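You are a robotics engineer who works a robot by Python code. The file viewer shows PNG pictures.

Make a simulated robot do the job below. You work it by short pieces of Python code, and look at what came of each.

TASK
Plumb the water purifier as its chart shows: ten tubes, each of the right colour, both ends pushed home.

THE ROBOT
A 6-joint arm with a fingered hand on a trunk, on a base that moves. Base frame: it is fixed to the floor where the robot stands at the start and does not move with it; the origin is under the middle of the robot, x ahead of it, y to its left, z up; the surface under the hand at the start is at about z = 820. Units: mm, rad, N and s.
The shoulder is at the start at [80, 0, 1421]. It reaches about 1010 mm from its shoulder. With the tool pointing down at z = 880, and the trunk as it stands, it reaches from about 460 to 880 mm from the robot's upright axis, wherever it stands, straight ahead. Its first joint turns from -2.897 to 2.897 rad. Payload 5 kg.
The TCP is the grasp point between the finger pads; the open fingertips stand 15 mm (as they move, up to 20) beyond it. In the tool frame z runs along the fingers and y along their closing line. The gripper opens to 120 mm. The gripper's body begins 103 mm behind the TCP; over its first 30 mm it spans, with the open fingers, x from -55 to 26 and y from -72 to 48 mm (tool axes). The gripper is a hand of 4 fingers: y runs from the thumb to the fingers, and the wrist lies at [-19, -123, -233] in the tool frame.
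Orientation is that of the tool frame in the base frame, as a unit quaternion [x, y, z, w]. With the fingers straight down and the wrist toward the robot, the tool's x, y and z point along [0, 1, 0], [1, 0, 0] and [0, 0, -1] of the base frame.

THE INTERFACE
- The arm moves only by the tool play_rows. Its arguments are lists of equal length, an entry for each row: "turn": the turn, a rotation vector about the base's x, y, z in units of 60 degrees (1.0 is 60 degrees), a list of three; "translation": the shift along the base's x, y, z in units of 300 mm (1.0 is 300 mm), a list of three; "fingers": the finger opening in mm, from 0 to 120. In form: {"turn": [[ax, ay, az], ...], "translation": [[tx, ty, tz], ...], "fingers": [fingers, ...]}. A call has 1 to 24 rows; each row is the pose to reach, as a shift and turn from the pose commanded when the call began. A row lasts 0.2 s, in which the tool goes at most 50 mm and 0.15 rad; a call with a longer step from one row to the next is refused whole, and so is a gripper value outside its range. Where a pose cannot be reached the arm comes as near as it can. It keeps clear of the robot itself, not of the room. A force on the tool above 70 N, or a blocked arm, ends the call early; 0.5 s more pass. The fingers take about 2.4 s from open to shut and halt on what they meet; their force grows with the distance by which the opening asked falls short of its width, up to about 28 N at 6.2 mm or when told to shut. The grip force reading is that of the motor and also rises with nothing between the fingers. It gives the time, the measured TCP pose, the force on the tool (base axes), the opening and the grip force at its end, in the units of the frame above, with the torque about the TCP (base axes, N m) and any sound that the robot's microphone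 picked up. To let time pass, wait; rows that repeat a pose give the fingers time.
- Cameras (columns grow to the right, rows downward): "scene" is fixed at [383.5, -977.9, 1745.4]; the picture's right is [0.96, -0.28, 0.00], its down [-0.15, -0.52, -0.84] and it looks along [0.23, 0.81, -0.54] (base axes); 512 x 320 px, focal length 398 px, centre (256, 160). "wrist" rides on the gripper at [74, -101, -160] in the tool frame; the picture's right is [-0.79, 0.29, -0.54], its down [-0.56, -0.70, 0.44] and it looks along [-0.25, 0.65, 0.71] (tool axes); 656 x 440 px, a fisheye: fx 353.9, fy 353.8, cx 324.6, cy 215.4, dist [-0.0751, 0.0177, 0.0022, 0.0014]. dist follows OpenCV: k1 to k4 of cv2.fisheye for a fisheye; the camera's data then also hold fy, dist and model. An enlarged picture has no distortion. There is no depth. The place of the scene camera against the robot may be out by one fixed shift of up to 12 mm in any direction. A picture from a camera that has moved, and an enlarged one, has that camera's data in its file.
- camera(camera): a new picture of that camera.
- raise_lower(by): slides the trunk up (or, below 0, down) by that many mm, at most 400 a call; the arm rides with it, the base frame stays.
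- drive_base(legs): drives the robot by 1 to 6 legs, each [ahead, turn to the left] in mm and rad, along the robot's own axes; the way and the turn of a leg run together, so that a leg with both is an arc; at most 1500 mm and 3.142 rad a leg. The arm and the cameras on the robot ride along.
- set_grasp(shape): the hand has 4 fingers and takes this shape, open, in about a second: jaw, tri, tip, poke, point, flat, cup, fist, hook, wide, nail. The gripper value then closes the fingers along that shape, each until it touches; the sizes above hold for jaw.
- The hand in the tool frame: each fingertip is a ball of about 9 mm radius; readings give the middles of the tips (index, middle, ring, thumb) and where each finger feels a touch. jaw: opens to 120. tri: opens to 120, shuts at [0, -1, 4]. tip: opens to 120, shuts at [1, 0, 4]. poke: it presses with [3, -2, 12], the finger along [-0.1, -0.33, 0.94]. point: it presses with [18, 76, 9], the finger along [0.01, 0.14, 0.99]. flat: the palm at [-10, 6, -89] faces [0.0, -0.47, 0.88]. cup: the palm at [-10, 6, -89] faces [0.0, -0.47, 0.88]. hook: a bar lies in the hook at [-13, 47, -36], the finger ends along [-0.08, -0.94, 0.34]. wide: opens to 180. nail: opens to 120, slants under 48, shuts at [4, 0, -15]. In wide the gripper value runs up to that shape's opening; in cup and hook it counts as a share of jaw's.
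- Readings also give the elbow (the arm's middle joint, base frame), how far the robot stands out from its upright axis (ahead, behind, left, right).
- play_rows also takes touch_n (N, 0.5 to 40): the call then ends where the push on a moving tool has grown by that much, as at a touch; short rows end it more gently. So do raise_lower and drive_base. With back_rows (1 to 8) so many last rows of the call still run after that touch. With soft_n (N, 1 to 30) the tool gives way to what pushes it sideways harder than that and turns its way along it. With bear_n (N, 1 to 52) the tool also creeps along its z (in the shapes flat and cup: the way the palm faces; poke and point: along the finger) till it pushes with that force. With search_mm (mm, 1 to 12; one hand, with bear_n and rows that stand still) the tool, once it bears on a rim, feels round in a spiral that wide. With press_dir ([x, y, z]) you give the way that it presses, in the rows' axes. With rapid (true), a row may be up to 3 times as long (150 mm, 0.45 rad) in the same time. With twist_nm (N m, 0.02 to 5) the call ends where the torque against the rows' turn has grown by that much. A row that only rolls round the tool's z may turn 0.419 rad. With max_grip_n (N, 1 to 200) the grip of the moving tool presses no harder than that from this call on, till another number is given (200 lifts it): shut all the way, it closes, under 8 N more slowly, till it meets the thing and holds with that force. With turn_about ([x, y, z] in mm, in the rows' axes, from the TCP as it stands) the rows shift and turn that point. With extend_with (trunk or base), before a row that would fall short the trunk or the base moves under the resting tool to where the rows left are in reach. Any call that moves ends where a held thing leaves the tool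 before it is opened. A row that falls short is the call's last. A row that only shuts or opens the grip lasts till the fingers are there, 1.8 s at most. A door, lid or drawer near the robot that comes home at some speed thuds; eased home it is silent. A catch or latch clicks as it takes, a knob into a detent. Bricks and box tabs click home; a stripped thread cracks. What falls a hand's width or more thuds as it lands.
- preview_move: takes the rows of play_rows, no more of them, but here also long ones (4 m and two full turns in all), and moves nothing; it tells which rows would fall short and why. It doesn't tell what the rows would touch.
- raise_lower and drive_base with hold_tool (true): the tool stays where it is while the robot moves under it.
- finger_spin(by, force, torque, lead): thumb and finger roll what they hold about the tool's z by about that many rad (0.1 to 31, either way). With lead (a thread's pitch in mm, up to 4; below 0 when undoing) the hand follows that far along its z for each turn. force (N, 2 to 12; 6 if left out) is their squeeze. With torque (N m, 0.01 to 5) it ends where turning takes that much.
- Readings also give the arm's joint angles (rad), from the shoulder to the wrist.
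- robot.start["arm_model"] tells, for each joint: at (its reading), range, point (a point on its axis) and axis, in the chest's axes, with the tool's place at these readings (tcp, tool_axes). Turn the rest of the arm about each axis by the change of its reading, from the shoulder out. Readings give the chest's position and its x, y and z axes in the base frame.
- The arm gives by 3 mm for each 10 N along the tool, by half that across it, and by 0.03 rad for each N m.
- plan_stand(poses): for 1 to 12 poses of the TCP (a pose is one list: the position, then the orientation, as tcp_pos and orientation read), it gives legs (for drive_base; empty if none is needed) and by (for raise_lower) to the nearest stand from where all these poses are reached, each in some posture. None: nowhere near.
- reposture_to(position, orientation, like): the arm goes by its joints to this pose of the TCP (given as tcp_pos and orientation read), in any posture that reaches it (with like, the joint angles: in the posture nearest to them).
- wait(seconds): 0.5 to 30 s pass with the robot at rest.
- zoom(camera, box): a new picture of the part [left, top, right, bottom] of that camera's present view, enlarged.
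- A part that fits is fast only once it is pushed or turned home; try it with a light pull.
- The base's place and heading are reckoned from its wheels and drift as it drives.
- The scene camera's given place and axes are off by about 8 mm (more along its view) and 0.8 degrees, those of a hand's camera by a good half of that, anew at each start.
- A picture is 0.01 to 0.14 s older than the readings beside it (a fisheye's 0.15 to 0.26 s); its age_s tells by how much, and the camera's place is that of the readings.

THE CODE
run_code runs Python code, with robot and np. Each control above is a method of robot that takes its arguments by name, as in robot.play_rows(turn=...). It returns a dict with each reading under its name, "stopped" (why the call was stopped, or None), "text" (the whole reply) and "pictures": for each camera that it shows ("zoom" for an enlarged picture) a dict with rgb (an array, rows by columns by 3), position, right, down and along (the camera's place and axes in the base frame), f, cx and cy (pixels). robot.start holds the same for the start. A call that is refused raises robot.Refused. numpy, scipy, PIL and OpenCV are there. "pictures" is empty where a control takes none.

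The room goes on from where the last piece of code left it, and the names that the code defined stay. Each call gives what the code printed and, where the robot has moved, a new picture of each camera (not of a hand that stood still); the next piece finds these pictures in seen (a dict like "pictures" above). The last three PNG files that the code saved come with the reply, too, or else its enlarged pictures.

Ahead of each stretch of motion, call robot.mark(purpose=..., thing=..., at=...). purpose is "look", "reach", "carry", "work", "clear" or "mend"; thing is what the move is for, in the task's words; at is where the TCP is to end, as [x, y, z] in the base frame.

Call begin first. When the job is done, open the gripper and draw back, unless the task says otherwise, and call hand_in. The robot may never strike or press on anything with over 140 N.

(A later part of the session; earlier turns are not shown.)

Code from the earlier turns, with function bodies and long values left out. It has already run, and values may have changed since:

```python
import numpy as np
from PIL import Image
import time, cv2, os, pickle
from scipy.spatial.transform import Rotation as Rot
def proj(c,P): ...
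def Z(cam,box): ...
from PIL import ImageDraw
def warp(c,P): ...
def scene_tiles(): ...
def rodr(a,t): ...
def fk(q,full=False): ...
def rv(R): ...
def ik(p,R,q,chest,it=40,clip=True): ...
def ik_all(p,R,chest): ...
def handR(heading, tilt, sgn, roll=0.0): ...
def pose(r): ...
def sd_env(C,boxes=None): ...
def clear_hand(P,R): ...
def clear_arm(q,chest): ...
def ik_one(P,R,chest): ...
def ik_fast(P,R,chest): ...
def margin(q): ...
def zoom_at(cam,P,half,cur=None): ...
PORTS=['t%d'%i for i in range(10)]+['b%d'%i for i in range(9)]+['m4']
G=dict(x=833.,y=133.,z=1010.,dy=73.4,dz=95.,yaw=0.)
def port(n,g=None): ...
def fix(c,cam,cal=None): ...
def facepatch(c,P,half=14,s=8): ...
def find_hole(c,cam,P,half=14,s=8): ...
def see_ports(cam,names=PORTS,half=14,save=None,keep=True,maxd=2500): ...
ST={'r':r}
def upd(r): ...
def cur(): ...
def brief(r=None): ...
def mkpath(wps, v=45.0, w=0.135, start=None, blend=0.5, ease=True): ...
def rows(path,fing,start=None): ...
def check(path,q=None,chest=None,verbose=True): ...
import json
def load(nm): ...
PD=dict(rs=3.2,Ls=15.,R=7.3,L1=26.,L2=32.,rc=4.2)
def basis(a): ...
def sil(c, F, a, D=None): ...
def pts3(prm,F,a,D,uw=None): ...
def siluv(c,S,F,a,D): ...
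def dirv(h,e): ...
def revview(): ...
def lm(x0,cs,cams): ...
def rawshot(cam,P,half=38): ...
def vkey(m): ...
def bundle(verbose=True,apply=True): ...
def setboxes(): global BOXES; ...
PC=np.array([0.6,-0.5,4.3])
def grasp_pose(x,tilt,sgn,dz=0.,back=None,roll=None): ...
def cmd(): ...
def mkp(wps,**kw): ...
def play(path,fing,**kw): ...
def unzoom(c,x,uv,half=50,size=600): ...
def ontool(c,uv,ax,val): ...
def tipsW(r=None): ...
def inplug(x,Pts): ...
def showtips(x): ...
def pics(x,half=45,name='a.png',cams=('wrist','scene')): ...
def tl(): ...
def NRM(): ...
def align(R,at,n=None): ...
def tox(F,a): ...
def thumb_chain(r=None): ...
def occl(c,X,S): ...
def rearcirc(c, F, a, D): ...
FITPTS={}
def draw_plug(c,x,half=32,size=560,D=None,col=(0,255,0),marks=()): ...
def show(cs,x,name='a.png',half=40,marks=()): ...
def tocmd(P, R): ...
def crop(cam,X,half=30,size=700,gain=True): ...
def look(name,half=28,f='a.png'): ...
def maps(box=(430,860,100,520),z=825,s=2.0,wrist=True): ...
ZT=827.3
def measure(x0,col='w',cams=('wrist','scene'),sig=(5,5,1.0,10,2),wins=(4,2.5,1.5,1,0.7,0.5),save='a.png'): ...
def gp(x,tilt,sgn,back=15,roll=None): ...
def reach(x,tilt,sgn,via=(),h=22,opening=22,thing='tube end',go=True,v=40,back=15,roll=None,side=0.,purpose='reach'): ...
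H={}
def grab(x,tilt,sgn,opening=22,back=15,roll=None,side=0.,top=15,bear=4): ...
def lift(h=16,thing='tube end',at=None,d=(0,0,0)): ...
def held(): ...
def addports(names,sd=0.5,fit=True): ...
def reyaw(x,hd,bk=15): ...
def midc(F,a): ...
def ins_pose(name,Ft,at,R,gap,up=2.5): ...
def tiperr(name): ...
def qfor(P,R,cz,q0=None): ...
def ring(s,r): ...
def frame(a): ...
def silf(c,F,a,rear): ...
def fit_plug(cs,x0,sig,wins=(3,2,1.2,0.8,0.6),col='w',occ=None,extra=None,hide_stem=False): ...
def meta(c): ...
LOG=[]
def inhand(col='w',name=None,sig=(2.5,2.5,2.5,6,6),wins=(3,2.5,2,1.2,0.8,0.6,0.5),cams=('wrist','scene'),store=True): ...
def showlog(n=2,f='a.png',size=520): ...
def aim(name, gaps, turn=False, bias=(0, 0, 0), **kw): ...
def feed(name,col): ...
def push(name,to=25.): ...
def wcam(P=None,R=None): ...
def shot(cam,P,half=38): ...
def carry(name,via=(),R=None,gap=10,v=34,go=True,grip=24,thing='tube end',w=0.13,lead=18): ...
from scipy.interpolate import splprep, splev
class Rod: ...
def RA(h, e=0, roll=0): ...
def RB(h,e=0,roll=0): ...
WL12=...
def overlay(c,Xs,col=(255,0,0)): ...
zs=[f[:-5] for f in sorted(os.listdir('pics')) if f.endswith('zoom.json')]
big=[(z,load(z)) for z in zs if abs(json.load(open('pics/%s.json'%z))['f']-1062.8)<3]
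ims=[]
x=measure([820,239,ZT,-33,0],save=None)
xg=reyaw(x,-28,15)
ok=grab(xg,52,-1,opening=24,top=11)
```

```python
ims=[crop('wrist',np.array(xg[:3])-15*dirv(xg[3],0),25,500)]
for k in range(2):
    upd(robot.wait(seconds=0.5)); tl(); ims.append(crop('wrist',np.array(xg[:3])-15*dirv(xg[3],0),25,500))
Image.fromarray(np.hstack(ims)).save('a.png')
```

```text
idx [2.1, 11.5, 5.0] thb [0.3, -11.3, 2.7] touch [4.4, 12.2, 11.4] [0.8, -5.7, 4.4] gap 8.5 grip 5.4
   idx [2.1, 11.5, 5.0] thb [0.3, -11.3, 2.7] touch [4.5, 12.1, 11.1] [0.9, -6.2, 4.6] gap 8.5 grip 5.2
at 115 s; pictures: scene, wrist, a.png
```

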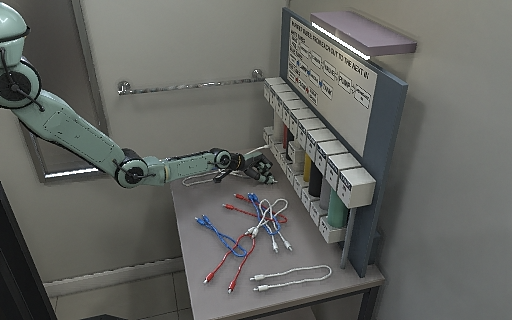

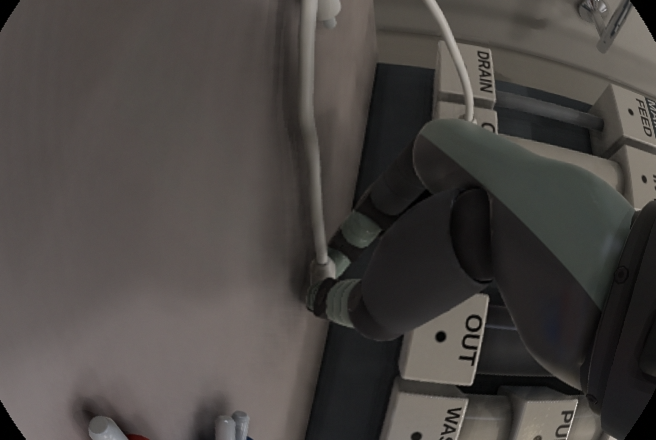

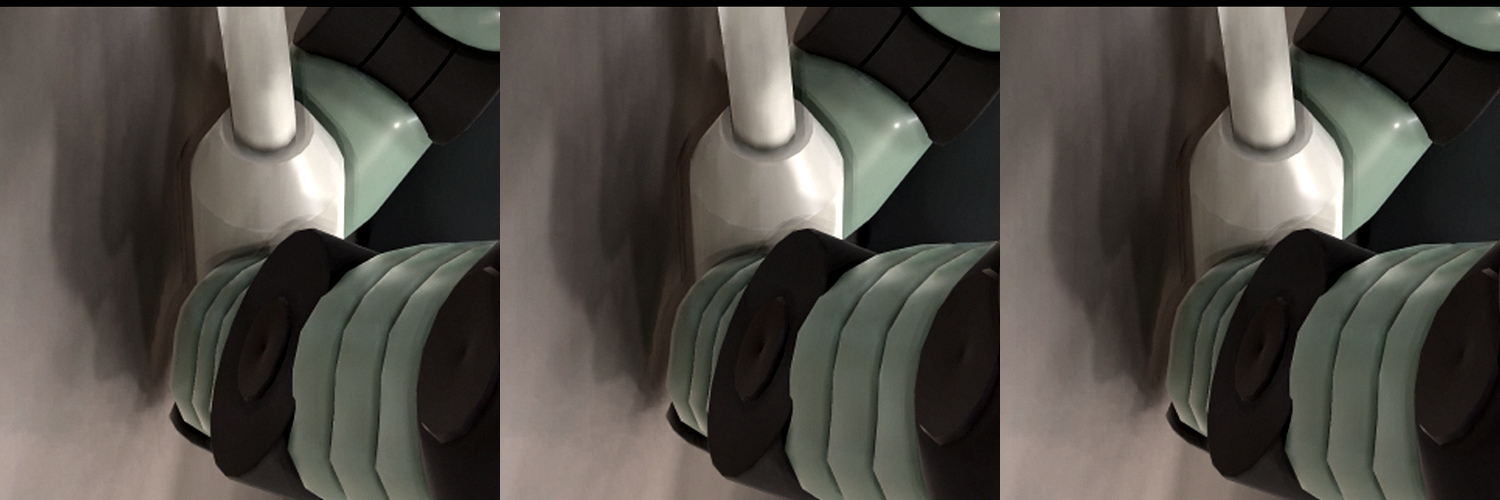

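```python
def held():
    r=ST['r']; t=r.get('touch'); return bool(t and t[0] is not None and t[3] is not None and np.linalg.norm(np.array(t[0])-t[3])>9)
def touchmid():
    r=ST['r']; P,R=cur(); t=r.get('touch')
    return P+R@(np.array(t[0])+t[3])/2 if held() else tipsW().mean(0)
def inhand(col='w',name=None,sig=(2.5,2.5,2.5,6,6),wins=(3,2.5,2,1.2,0.8,0.6,0.5),cams=('wrist','scene'),store=True):
    Ft,at=H['Ft'],H['at']; P,R=cur(); x0=tox(P+R@Ft,R@at); cs=[shot(k,P+R@(Ft-4*at),36) for k in cams]; tm=touchmid(); m=P+R@[1.0,0,4.3]
    def ex(F,a):
        v=tm-F; v=v-(v@a)*a; return [(v@R[:,1])/0.6]
    x,q,sd=fit_plug(cs,x0,sig,wins=wins,col=col,occ=thumb_chain(),extra=ex); a=dirv(x[3],x[4]); F=x[:3]
    if store: H['Ft'],H['at']=R.T@(F-P),R.T@a
    d=m-F; off=d-(d@a)*a; up=np.cross(a,R[:,1]); up*=np.sign(-up@R[:,2])
    print('held',x,q,'moved',x-x0,'pinch %.1f behind, %.1f above axis, tilt %.0f'%(-d@a,off@up,np.degrees(np.arcsin((R.T@a)[2]))),('tip-port',F+PD['Ls']*a-port(name)) if name else '')
    LOG.append((cs,x,name,dict(FITPTS))); return x,q
lift(thing='white tube end to CARBON IN',d=(-8,0,0))
p=mkp([(np.array([785,243,885.]),handR(-22,52,-1,-15)),(np.array([785,236,1000.]),handR(-10,52,-1,-62))],v=30,w=0.13); check(p)
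r=play(p+p[-1:],0,max_grip_n=12); print(r['time'],r['stopped']); tl()
if held(): inhand(); showlog(1)
```

```text
idx [2.0, 11.1, 4.7] thb [0.0, -12.1, 2.9] touch [3.2, 8.0, 5.9] [1.2, -6.6, 4.9] gap 7.3 grip 4.2
rows 11 bad [] margin 0.65 jump 0.14 |q6|min 0.47 hand 28 (0, 8) arm 139 qend [-0.56  0.77  1.   -0.58 -1.36 -1.56]
119.0 stopped in row 12: the held thing left the tool; the commanded pose is now the measured one
   idx [1.5, 7.9, 5.9] thb [0.1, -8.6, 4.0] touch None None gap 0.3 grip 4.6
at 119 s; pictures: scene, wrist
```

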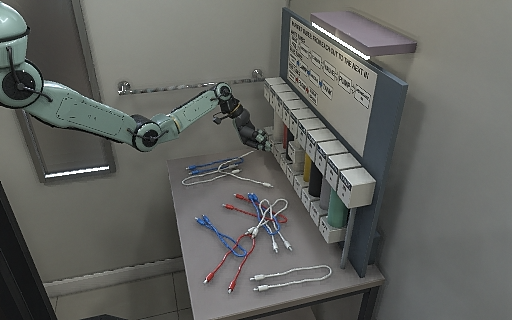

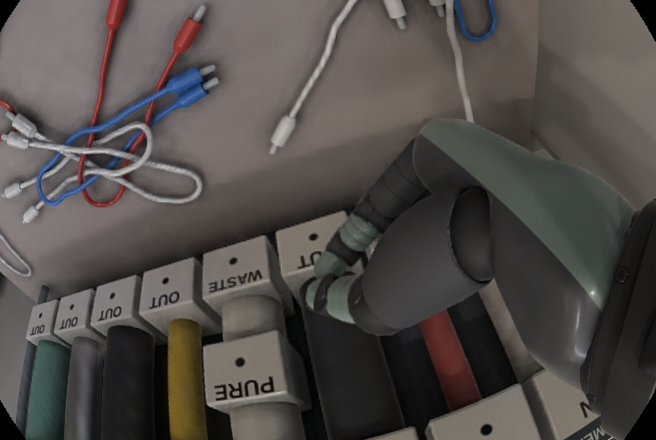

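```python
print(ST['r']['text'][-250:])
x=measure([800,228,ZT,-38,0],wins=(10,7,5,3,2,1,0.7,0.5),sig=(10,10,1,15,2))
c=shot('wrist',cur()[0],30); Image.fromarray(c['rgb']).save('b.png')
Image.fromarray(crop('scene',cur()[0]+cur()[1]@[0,0,-10],45,900)).save('c.png')
```

```text
ut: [805.0, 296.0, 410.0, 338.0]
chest position: [-0.9, 0.0, 1420.3]
chest axes: [[1.0, 0.0, -0.0001], [0.0, 1.0, -0.0001], [0.0001, 0.0001, 1.0]]
heard: thud
stopped in row 12: the held thing left the tool; the commanded pose is now the measured one
plug [795.07 217.83 827.5  -42.7   -0.41] [(0.68, 112), (0.89, 104)] sd [0.06 0.06 0.08 0.19 0.25]
at 119 s; pictures: a.png, b.png, c.png
```

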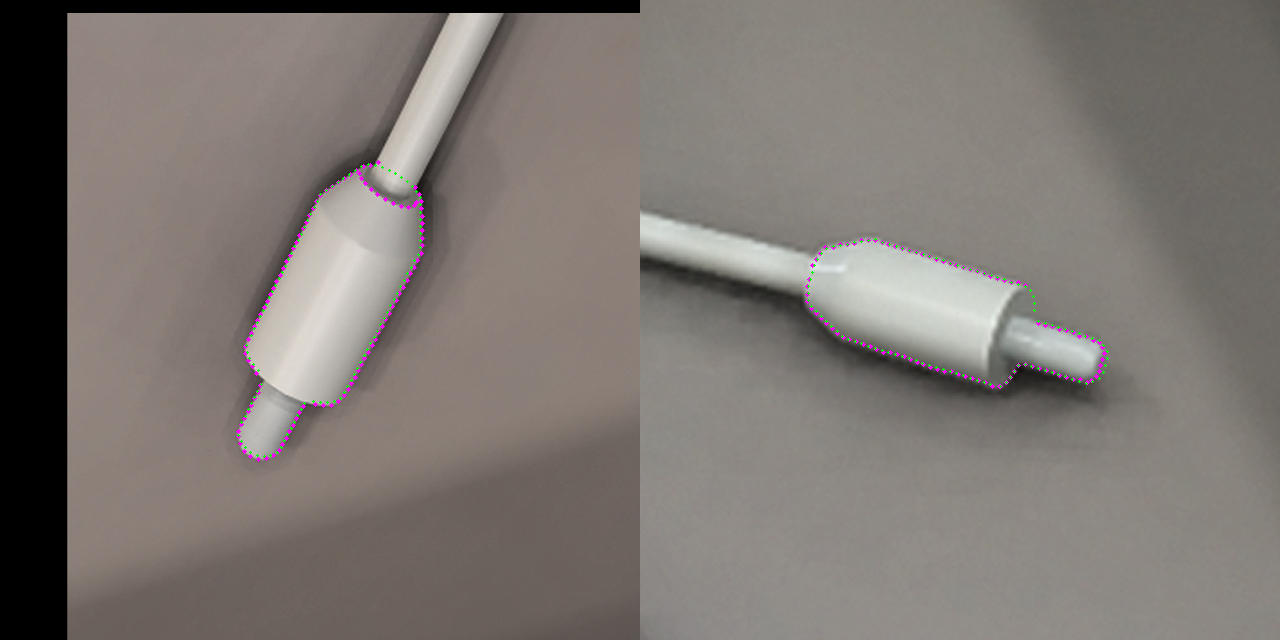

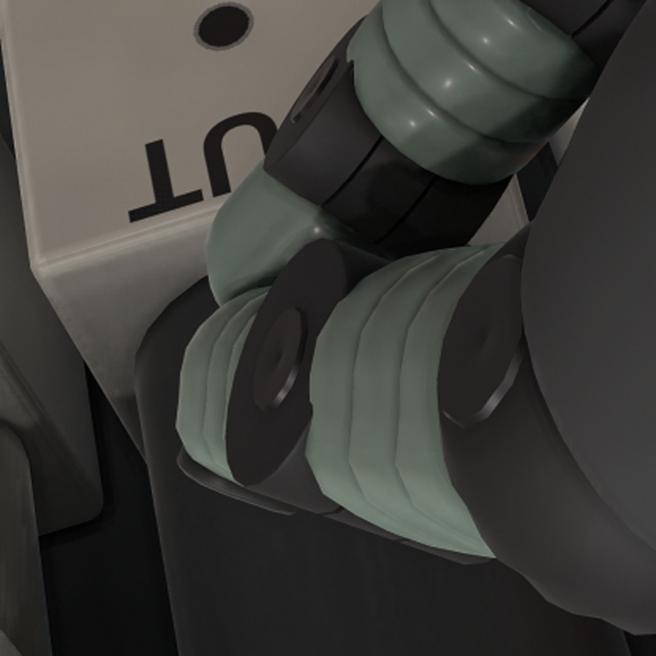

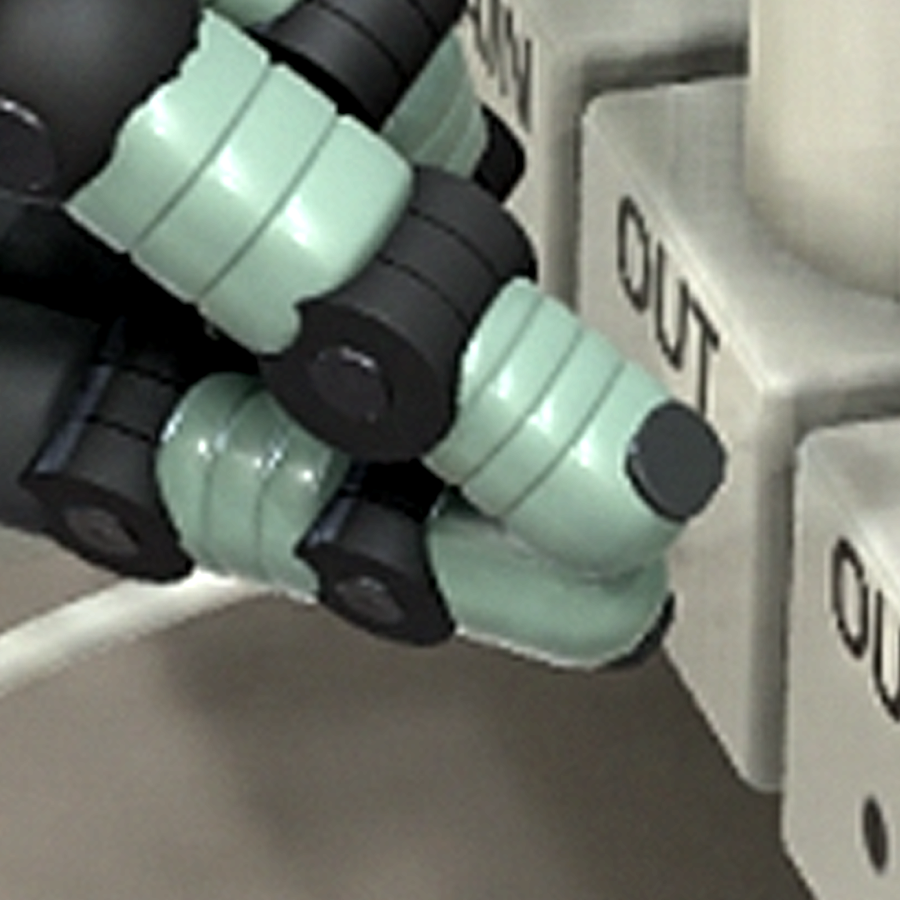

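```python
robot.mark(purpose='mend',thing='white tube end',at=cur()[0].round().tolist())
upd(robot.set_grasp(shape='nail')); r=play([cmd()]*2,14); r=upd(robot.wait(seconds=0.5)); tl()
P0,R0=cur(); print(R0.T@(np.array(fix(robot.start['pictures']['scene'],'scene')['position'])-P0)/1300)
def toolview(cam,xp=3.,y=(-60,60),z=(-60,15),s=9):
    c=shot(cam,P0+R0@[xp,0,(z[0]+z[1])/2],60); ys=np.arange(y[0],y[1],1/s); zz=np.arange(z[0],z[1],1/s)
    T=np.stack([np.full((len(zz),len(ys)),xp),np.repeat(ys[None],len(zz),0),np.repeat(zz[:,None],len(ys),1)],-1)
    im,ok=warp(c,T@R0.T+P0); im=np.clip(im*1.4,0,255).astype(np.uint8); I=Image.fromarray(im); d=ImageDraw.Draw(I,'RGBA')
    for v in range(y[0],y[1],10): d.line([((v-y[0])*s,0),((v-y[0])*s,I.height)],fill=(255,255,0,70)); d.text(((v-y[0])*s+2,2),str(v),fill='yellow')
    for v in range(z[0],z[1],10): d.line([(0,(v-z[0])*s),(I.width,(v-z[0])*s)],fill=(255,255,0,70)); d.text((2,(v-z[0])*s+2),str(v),fill='yellow')
    return I
toolview('scene').save('a.png'); Image.fromarray(crop('scene',P0+R0@[3,0,-20],50,900)).save('b.png'); Image.fromarray(crop('wrist',P0+R0@[3,0,-15],35,800)).save('c.png')
```

```text
idx [5.5, 16.5, -15.3] thb [3.0, -17.5, -16.1] touch None None gap 14.0 grip 0.2
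[ 0.55 -0.98  0.26]
at 124 s; pictures: scene, wrist, a.png, b.png, c.png
```

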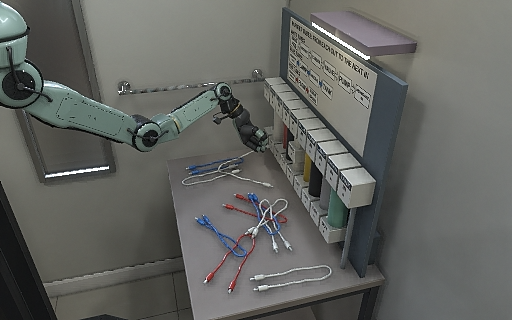

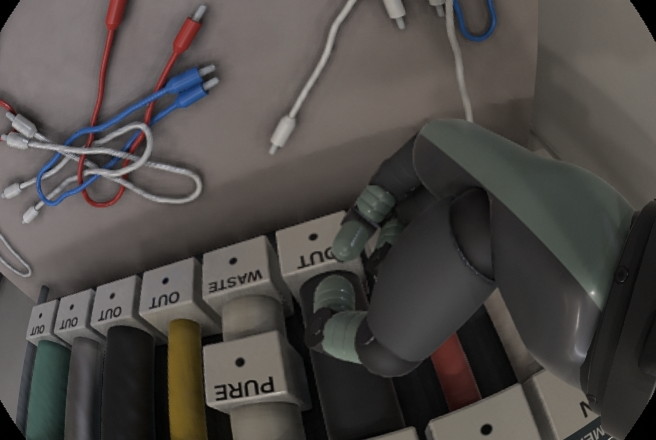

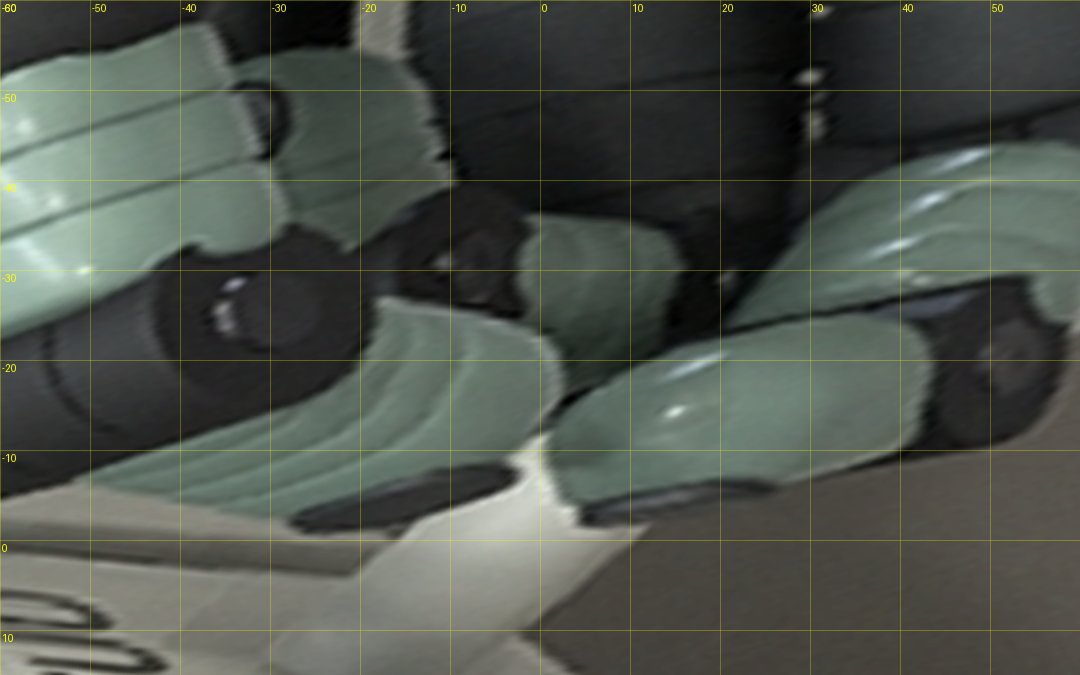

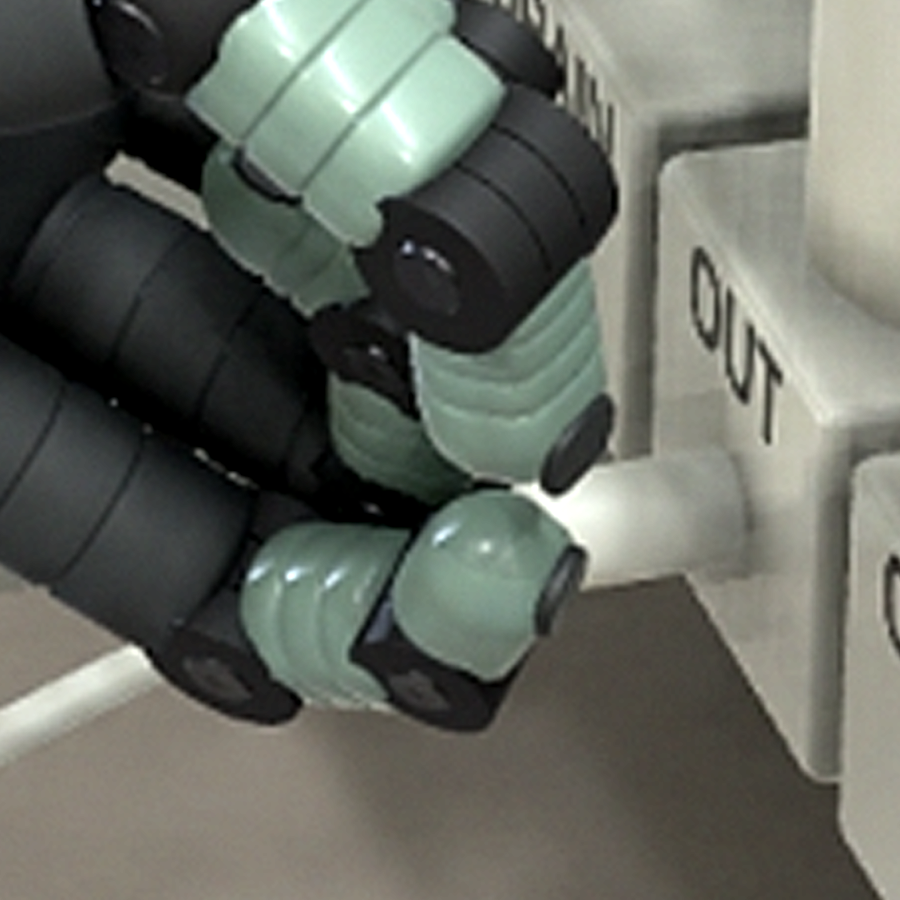

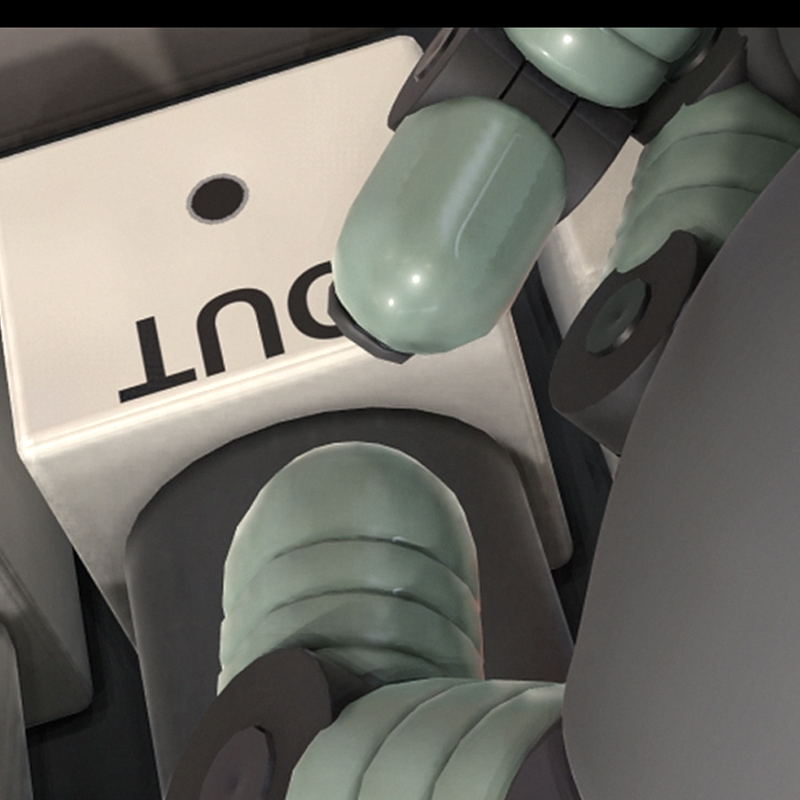

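```python
robot.mark(purpose='mend',thing='dropped white tube end',at=[782,230,835])
upd(robot.set_grasp(shape='tip'))
xg=reyaw(x,-36,15); xg[4]=0; xg[2]=827.5
reach(xg,52,-1,via=[(np.array([780,232,915.]),handR(-30,52,-1,-10))],opening=24,h=18,thing='dropped white tube end',purpose='mend')
def grab(x,tilt,sgn,opening=22,back=15,roll=None,side=0.,top=15,bear=4):
    Pg,Rg=gp(x,tilt,sgn,back,roll); lf=np.cross([0,0,1],dirv(x[3],0))
    hs=[h for h in (15,11,8,5.5,3,1,-1.5,-3) if h<=top]
    r=play([(Pg+[0,0,h]+lf*side*np.clip((h-5)/8,0,1),Rg) for h in hs],opening,touch_n=3.); print('down',r['stopped'] and r['stopped'][:17],r['tcp_pos'],r['wrist_force']); showtips(x)
    P,R=cur(); hh=inplug(x,P+R@PC)[0]
    if hh[2]>7 or not r['stopped']: print('NOT ON THE TABLE AS EXPECTED',hh); return False
    r=play([cmd()]*2,0,max_grip_n=5,bear_n=bear,press_dir=[0,0,-1]); showtips(x); tl()
    P,R=cur(); hh=inplug(x,P+R@PC)[0]; print('pinch',hh)
    H['Ft']=R.T@(np.array(x[:3])+lf*hh[1]-[0,0,0.5]-P); H['at']=R.T@dirv(x[3],x[4]); H['sgn']=sgn
    return held() and r['finger_gap']>3.5
ok=grab(xg,52,-1,opening=24,top=11)
if ok:
    lift(thing='white tube end',d=(-4,0,0))
    ok=carry('b3',via=[],R=handR(0,52,-1,2),thing='white tube end to a loose rest in CARBON OUT',grip=20,v=20,w=0.06)
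if ok:
    robot.mark(purpose='mend',thing='white tube end, loose rest for a better grip',at=(cmd()[0]+[18,0,0]).round().tolist())
    ok=feed('b3','w'); showlog()
look('b3',f='b.png')
```

```text
rows 12 bad [] margin 0.66 jump 0.17 |q6|min 0.50 hand 26 (11, 0) arm 128 qend [-0.44  0.42  1.08 -0.55 -0.5  -0.48]
t 127.6 stop None tcp [782.0, 230.2, 848.1] F [0.1, 0.3, 0.1] T [-0.02, 0.0, 0.01] gap 24.2 grip 0.1 q [-0.44  0.42  1.08 -0.53 -0.51 -0.5 ] chest 1420.3
    fingertips: [[1.6, 20.0, 5.5], [-12.4, -3.9, -54.8], [-32.7, -7.7, -64.9], [0.7, -22.4, 3.8]]
    joints allow a turn about the tool's z of: [0.0, -1.396]
  tips (fwd,left,up) [-14.72  20.7   16.42 -15.25 -21.73  17.18] touch [None, None]
down stopped in row 6: [781.4, 230.3, 832.9] [0.1, -0.3, 1.6]
  tips (fwd,left,up) [-15.7   20.8    2.46 -15.79 -22.     1.98] touch [array([-9.39, 24.79, -8.51]), array([ -9.19, -25.54,  -7.7 ])]
  tips (fwd,left,up) [-12.51  14.74   0.89 -14.65 -14.38   4.04] touch [array([-10.28,  12.47,  -3.32]), array([-13.85,  -6.3 ,   1.91])]
   idx [1.6, 12.9, 7.1] thb [-0.3, -16.1, 2.9] touch [3.5, 10.5, 11.4] [1.1, -8.1, 5.0] gap 7.8 grip 4.7
pinch [-14.1    1.27   2.97]
   idx [2.2, 12.6, 6.2] thb [-0.3, -16.1, 2.9] touch [2.3, 5.8, 5.4] [1.3, -8.3, 4.6] gap 7.1 grip 4.5
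rows 15 bad [] margin 0.98 jump 0.17 |q6|min 0.49 hand 28 (0, 0) arm 131 qend [-0.17  0.47  1.19  0.77 -0.8  -2.02]
 carried 135.6 None [-9.8  -0.29 -3.54]
   idx [2.2, 12.6, 6.2] thb [1.2, -14.8, 3.1] touch [3.4, 6.2, 5.1] [1.2, -8.3, 4.9] gap 7.0 grip 9.2
held [822.75 223.11 907.75  -4.94   2.25] [(0.72, 47), (0.94, 49)] moved [-0.42 -1.84  1.47 -4.89  0.97] pinch 14.1 behind, 1.9 above axis, tilt 51 ('tip-port', array([-10.29,  -3.3 ,  -1.84]))
 aim [-6.55 -0.67  0.45] None
 aim [-3.05  2.23 -0.95] None
 feed [ 0.95 -0.47  1.15] [-0.2, 0.0, -0.1] stopped in row 4: the force on the tool  t 138.8
   idx [3.1, 10.9, 4.9] thb [0.2, -13.7, 2.1] touch [3.7, 4.6, 6.6] [3.1, -8.2, 5.6] gap 6.1 grip 11.9
at 139 s; pictures: scene, wrist, a.png, b.png
```

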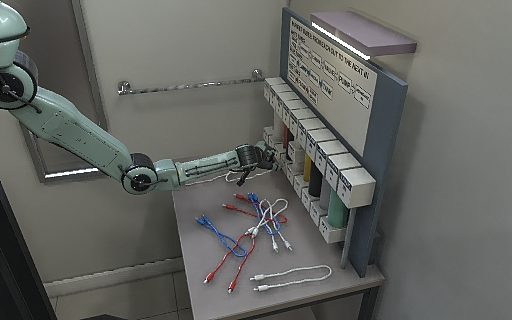

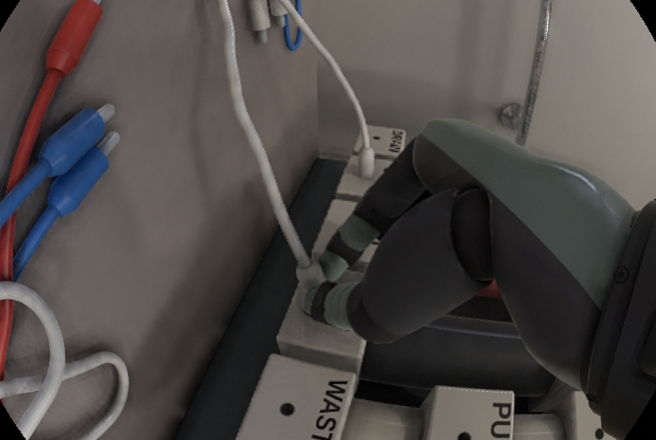

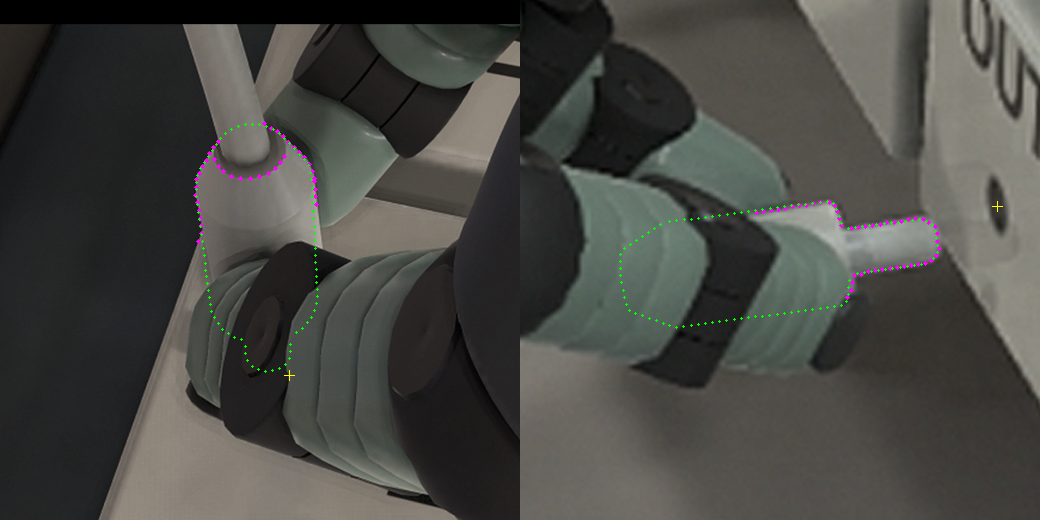

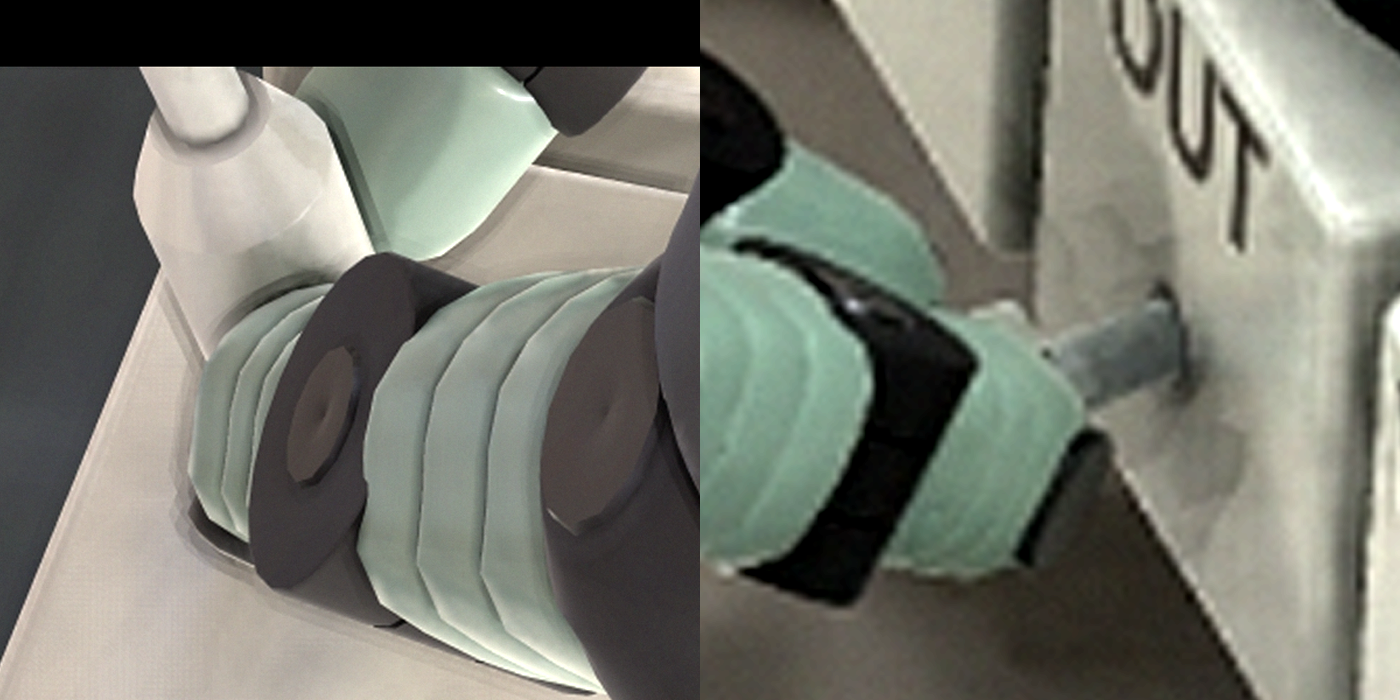

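```python
Pc,Rc=cmd()
r=play([(Pc+NRM()*k,Rc) for k in (2,4,6,8,9.5,9.5,9.5)],0); print(r['stopped'],r.get('mean force'),tiperr('b3')); tl()
if held(): inhand('w','b3',store=False,sig=(4,3,3,6,8)); showlog(1)
look('b3',f='b.png')
```

```text
stopped in row 7: the held thing left the tool; the commanded pose is now the measured one [-6.82, 0.36, 1.04] [12.26 -2.9   1.86]
   idx [2.9, 5.1, 4.9] thb [-0.3, -9.4, 4.2] touch None [-2.9, -7.9, 9.5] gap 0.0 grip 10.2
at 142 s; pictures: scene, wrist, b.png
```

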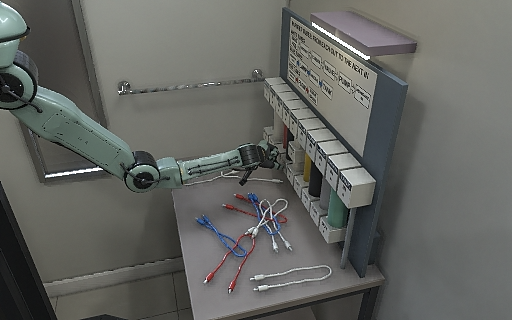

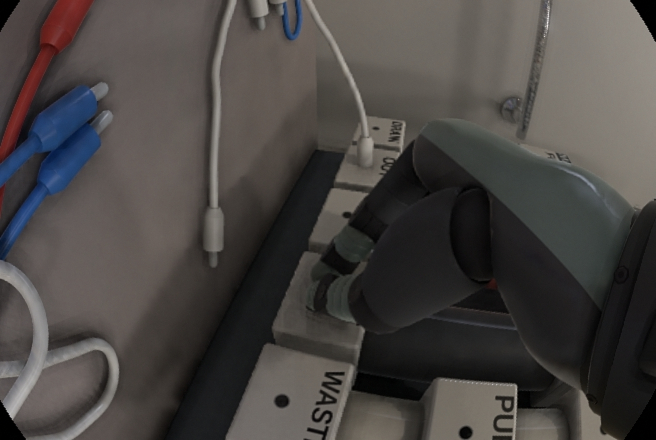

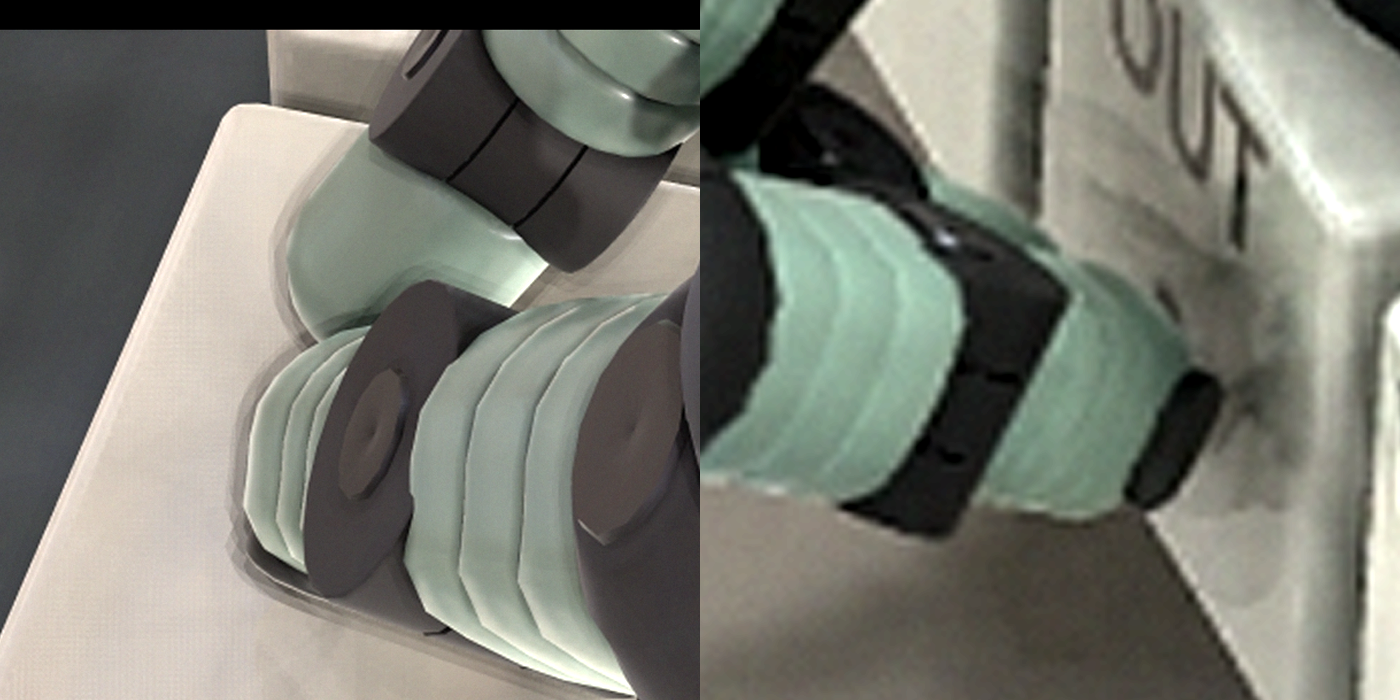

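```python
for roll in (0,45,90,-45,-90,180):
    rod=Rod(WL12,EI=900); X=rod.solve(port('t4'),RA(0,3,roll),it=400); a=rod.Rs[-1][:,0]
    print(roll,'free end',X[-1]-[0,port('t4')[1],0],'heading %.0f elev %.0f'%tuple(tox(X[-1],a)[3:]),'xmin %.0f'%X[:,0].min(),'U',X[12]-[0,port('t4')[1],0],'moment',rod.tq[0])
for roll in (0,45,90,-45,-90,135,180):
    rod=Rod(WL12,EI=900); X=rod.solve(port('b4'),RA(0,3,roll),it=400); a=rod.Rs[-1][:,0]
    print('bottom',roll,'free end',X[-1]-[0,port('t4')[1],0],'heading %.0f elev %.0f'%tuple(tox(X[-1],a)[3:]),'U',X[12]-[0,port('t4')[1],0],'moment',rod.tq[0])
maps(box=(420,900,-320,520),z=827,s=1.5,wrist=False)
```

```text
0 free end [810.13 -66.13 815.65] heading -24 elev -49 xmin 658 U [658.31  27.86 975.18] moment [  2.4  -12.41   0.  ]
45 free end [826.79 -33.79 815.91] heading -11 elev -47 xmin 652 U [652.43  12.34 977.13] moment [  1.28 -11.8    0.  ]
90 free end [832.1    0.   816.01] heading 0 elev -47 xmin 651 U [650.92   0.   977.59] moment [ -0.  -11.6   0. ]
-45 free end [778.5  -96.44 815.49] heading -44 elev -50 xmin 670 U [674.16  48.75 969.28] moment [  3.15 -13.46   0.  ]
-90 free end [793.28   0.   858.21] heading 0 elev -69 xmin 652 U [ 652.39    0.   1013.11] moment [  0.   -13.11  -0.  ]
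180 free end [810.13  66.13 815.65] heading 24 elev -49 xmin 658 U [658.31 -27.86 975.18] moment [ -2.4  -12.41  -0.  ]
bottom 0 free end [863.1  -40.77 826.63] heading 2 elev 2 U [629.71 -12.24 824.3 ] moment [ 0.93 -6.89  0.  ]
bottom 45 free end [863.38 -17.48 826.5 ] heading 7 elev 1 U [626.36 -16.25 832.21] moment [-0.08 -5.23  0.  ]
bottom 90 free end [862.08   0.   826.38] heading 0 elev -0 U [623.28   0.   838.26] moment [-0.   -4.03  0.  ]
bottom -45 free end [854.8  -63.94 825.47] heading -7 elev -2 U [631.02   1.53 822.88] moment [ 1.96 -7.88  0.  ]
bottom -90 free end [856.55   0.   821.98] heading 0 elev -16 U [630.7    0.   835.83] moment [ 0.   -8.21  0.  ]
bottom 135 free end [863.38  17.48 826.5 ] heading -7 elev 1 U [626.36  16.25 832.21] moment [ 0.08 -5.23 -0.  ]
bottom 180 free end [863.1   40.77 826.63] heading -2 elev 2 U [629.71  12.24 824.3 ] moment [-0.93 -6.89 -0.  ]
at 144 s; pictures: map.png
```

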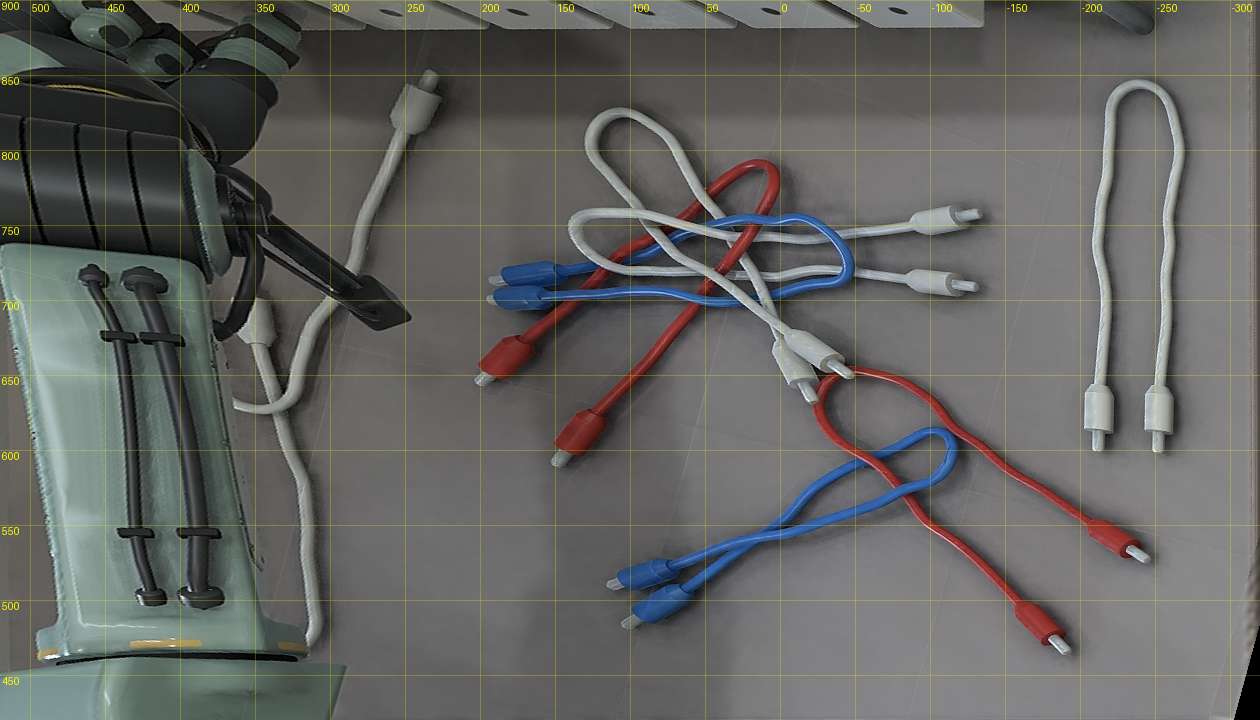

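```python
BIAS=[]   # (reading - commanded) since the last reset of the commanded pose
_play=play
def play(path,fing,**kw):
    r=_play(path,fing,**kw)
    if r['stopped'] or 'bear_n' in kw or 'soft_n' in kw: BIAS.clear()
    BIAS.append(cur()[0]-cmd()[0]); del BIAS[:-4]; return r
def wrist_shift(name,nmax=2):
    # offset of the wrist camera's given pose, from open ports near the target
    c0=fix(wcam(),'wrist'); S=thumb_chain(); cand=[]
    for n in PORTS:
        if n in USED or n==name: continue
        P=port(n); u,v=proj(c0,P)[0]
        if (P-c0['position'])@c0['along']>0 and 15<u<641 and 15<v<425 and np.hypot(u-325,v-215)<345 and not occl(c0,P[None],S+[0,0,0,7])[0]: cand.append((np.linalg.norm(P-port(name)),n))
    out=[]
    for d,n in sorted(cand)[:nmax+1]:
        if d>260 or len(out)>=nmax: break
        P=port(n); c=zoom_at('wrist',P,max(20,c0['f']*13/np.linalg.norm(P-c0['position'])),c0); o,_=find_hole(c,'wrist',P,9)
        if o is not None: out.append((1/d**2,P-o[1]))
    return (sum(w*e for w,e in out)/sum(w for w,e in out) if out else None),len(out)
USED={'b1'}
CT=np.array([1.2,0,4.2])
def inhand(col='w',name=None,sig=(2.5,2.5,2.5,6,6),wins=(3,2.5,2,1.2,0.8,0.6,0.5),cams=('wrist','scene'),store=True,nh=1,hide_stem=False):
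    Ft,at=H['Ft'],H['at']; P,R=cur(); cs=[shot(k,P+R@(Ft-4*at),36) for k in cams]; sh=None
    if name and nh: sh,n=wrist_shift(name,nh)
    if sh is None: sh=(cmd()[0]+np.mean(BIAS,0)-P) if BIAS else np.zeros(3)
    else: sh=sh+NRM()*((cmd()[0]+np.mean(BIAS,0)-P)@NRM() if BIAS else 0)*0
    for k,c in zip(cams,cs):
        if k=='wrist': c['position']=c['position']+sh
    tm=touchmid()+sh; occ=thumb_chain()+np.r_[sh,0]; P=P+sh; x0=tox(P+R@Ft,R@at); m=P+R@H.get('ct',CT)
    def ex(F,a):
        v=tm-F; v=v-(v@a)*a; return [(v@R[:,1])/0.6]
    x,q,sd=fit_plug(cs,x0,sig,wins=wins,col=col,occ=occ,extra=ex,hide_stem=hide_stem); a=dirv(x[3],x[4]); F=x[:3]
    if store: H['Ft'],H['at']=R.T@(F-P),R.T@a; H['b']=P-cmd()[0]; H['dR']=R@cmd()[1].T
    d=m-F; off=d-(d@a)*a; up=np.cross(a,R[:,1]); up*=np.sign(-up@R[:,2]); H['off']=off@up; H['up']=up; H['back']=-d@a
    print('held',x,q,'sh',sh,'moved',x-x0,'pinch %.1f behind, %.1f above axis, tilt %.0f'%(-d@a,off@up,np.degrees(np.arcsin((R.T@a)[2]))),('tip-port',F+PD['Ls']*a-port(name)) if name else '')
    LOG.append((cs,x,name,dict(FITPTS))); return x,q
def tippose(name,gap,dR=np.eye(3),lat=(0,0,0)):
    # commanded pose that puts the stem tip at this gap, by the last picture measurement
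    Rc=dR@cmd()[1]; Rt=H['dR']@Rc; return port(name)+np.array(lat,float)-NRM()*gap-Rt@(H['Ft']+PD['Ls']*H['at'])-H['b'],Rc
def aim(name,gaps,elev=None,lat=(0,0,0),**kw):
    Pc,Rc=cmd(); Rt=H['dR']@Rc; e0=Pc+H['b']+Rt@(H['Ft']+PD['Ls']*H['at'])-port(name)-lat; n=len(gaps); p=[]
    v=rv(align(Rt,H['at'],dirv(np.degrees(G['yaw']),elev))@Rt.T) if elev is not None else np.zeros(3)
    for i,g in enumerate(gaps):
        s=min(1,(i+1)/max(1,n-1)) if elev is not None else 1.
        p.append(tippose(name,g,Rot.from_rotvec(s*v).as_matrix(),np.array(lat)+(e0-(e0@NRM())*NRM())*(1-s)))
    return play(p,0,**kw)
Pc,Rc=cmd(); robot.mark(purpose='mend',thing='dropped white tube end',at=[805,248,880])
p=mkp([(Pc+[-22,0,0],Rc),(np.array([800,245,890.]),handR(-10,53,-1,2))],v=20); play(p+p[-1:],24,max_grip_n=5); brief()
x=measure([838,238,ZT,-24,0],wins=(6,4,3,2,1,0.7,0.5),sig=(8,8,1,15,2))
```

```text
t 145.4 stop None tcp [801.4, 241.1, 891.1] F [-0.3, 0.0, 0.6] T [0.02, 0.0, 0.0] gap 25.2 grip 0.1 q [-0.27  0.44  1.17  0.51 -0.6  -1.71] chest 1420.3
    fingertips: [[1.5, 21.0, 5.6], [-11.1, -3.4, -54.8], [-33.8, -8.0, -66.3], [0.1, -22.2, 3.2]]
    joints allow a turn about the tool's z of: [0.524, -1.745]
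plug [839.01 235.52 828.24 -27.46   0.21] [(0.92, 105), (0.98, 108)] sd [0.08 0.08 0.07 0.23 0.17]
at 145 s; pictures: scene, wrist, a.png
```

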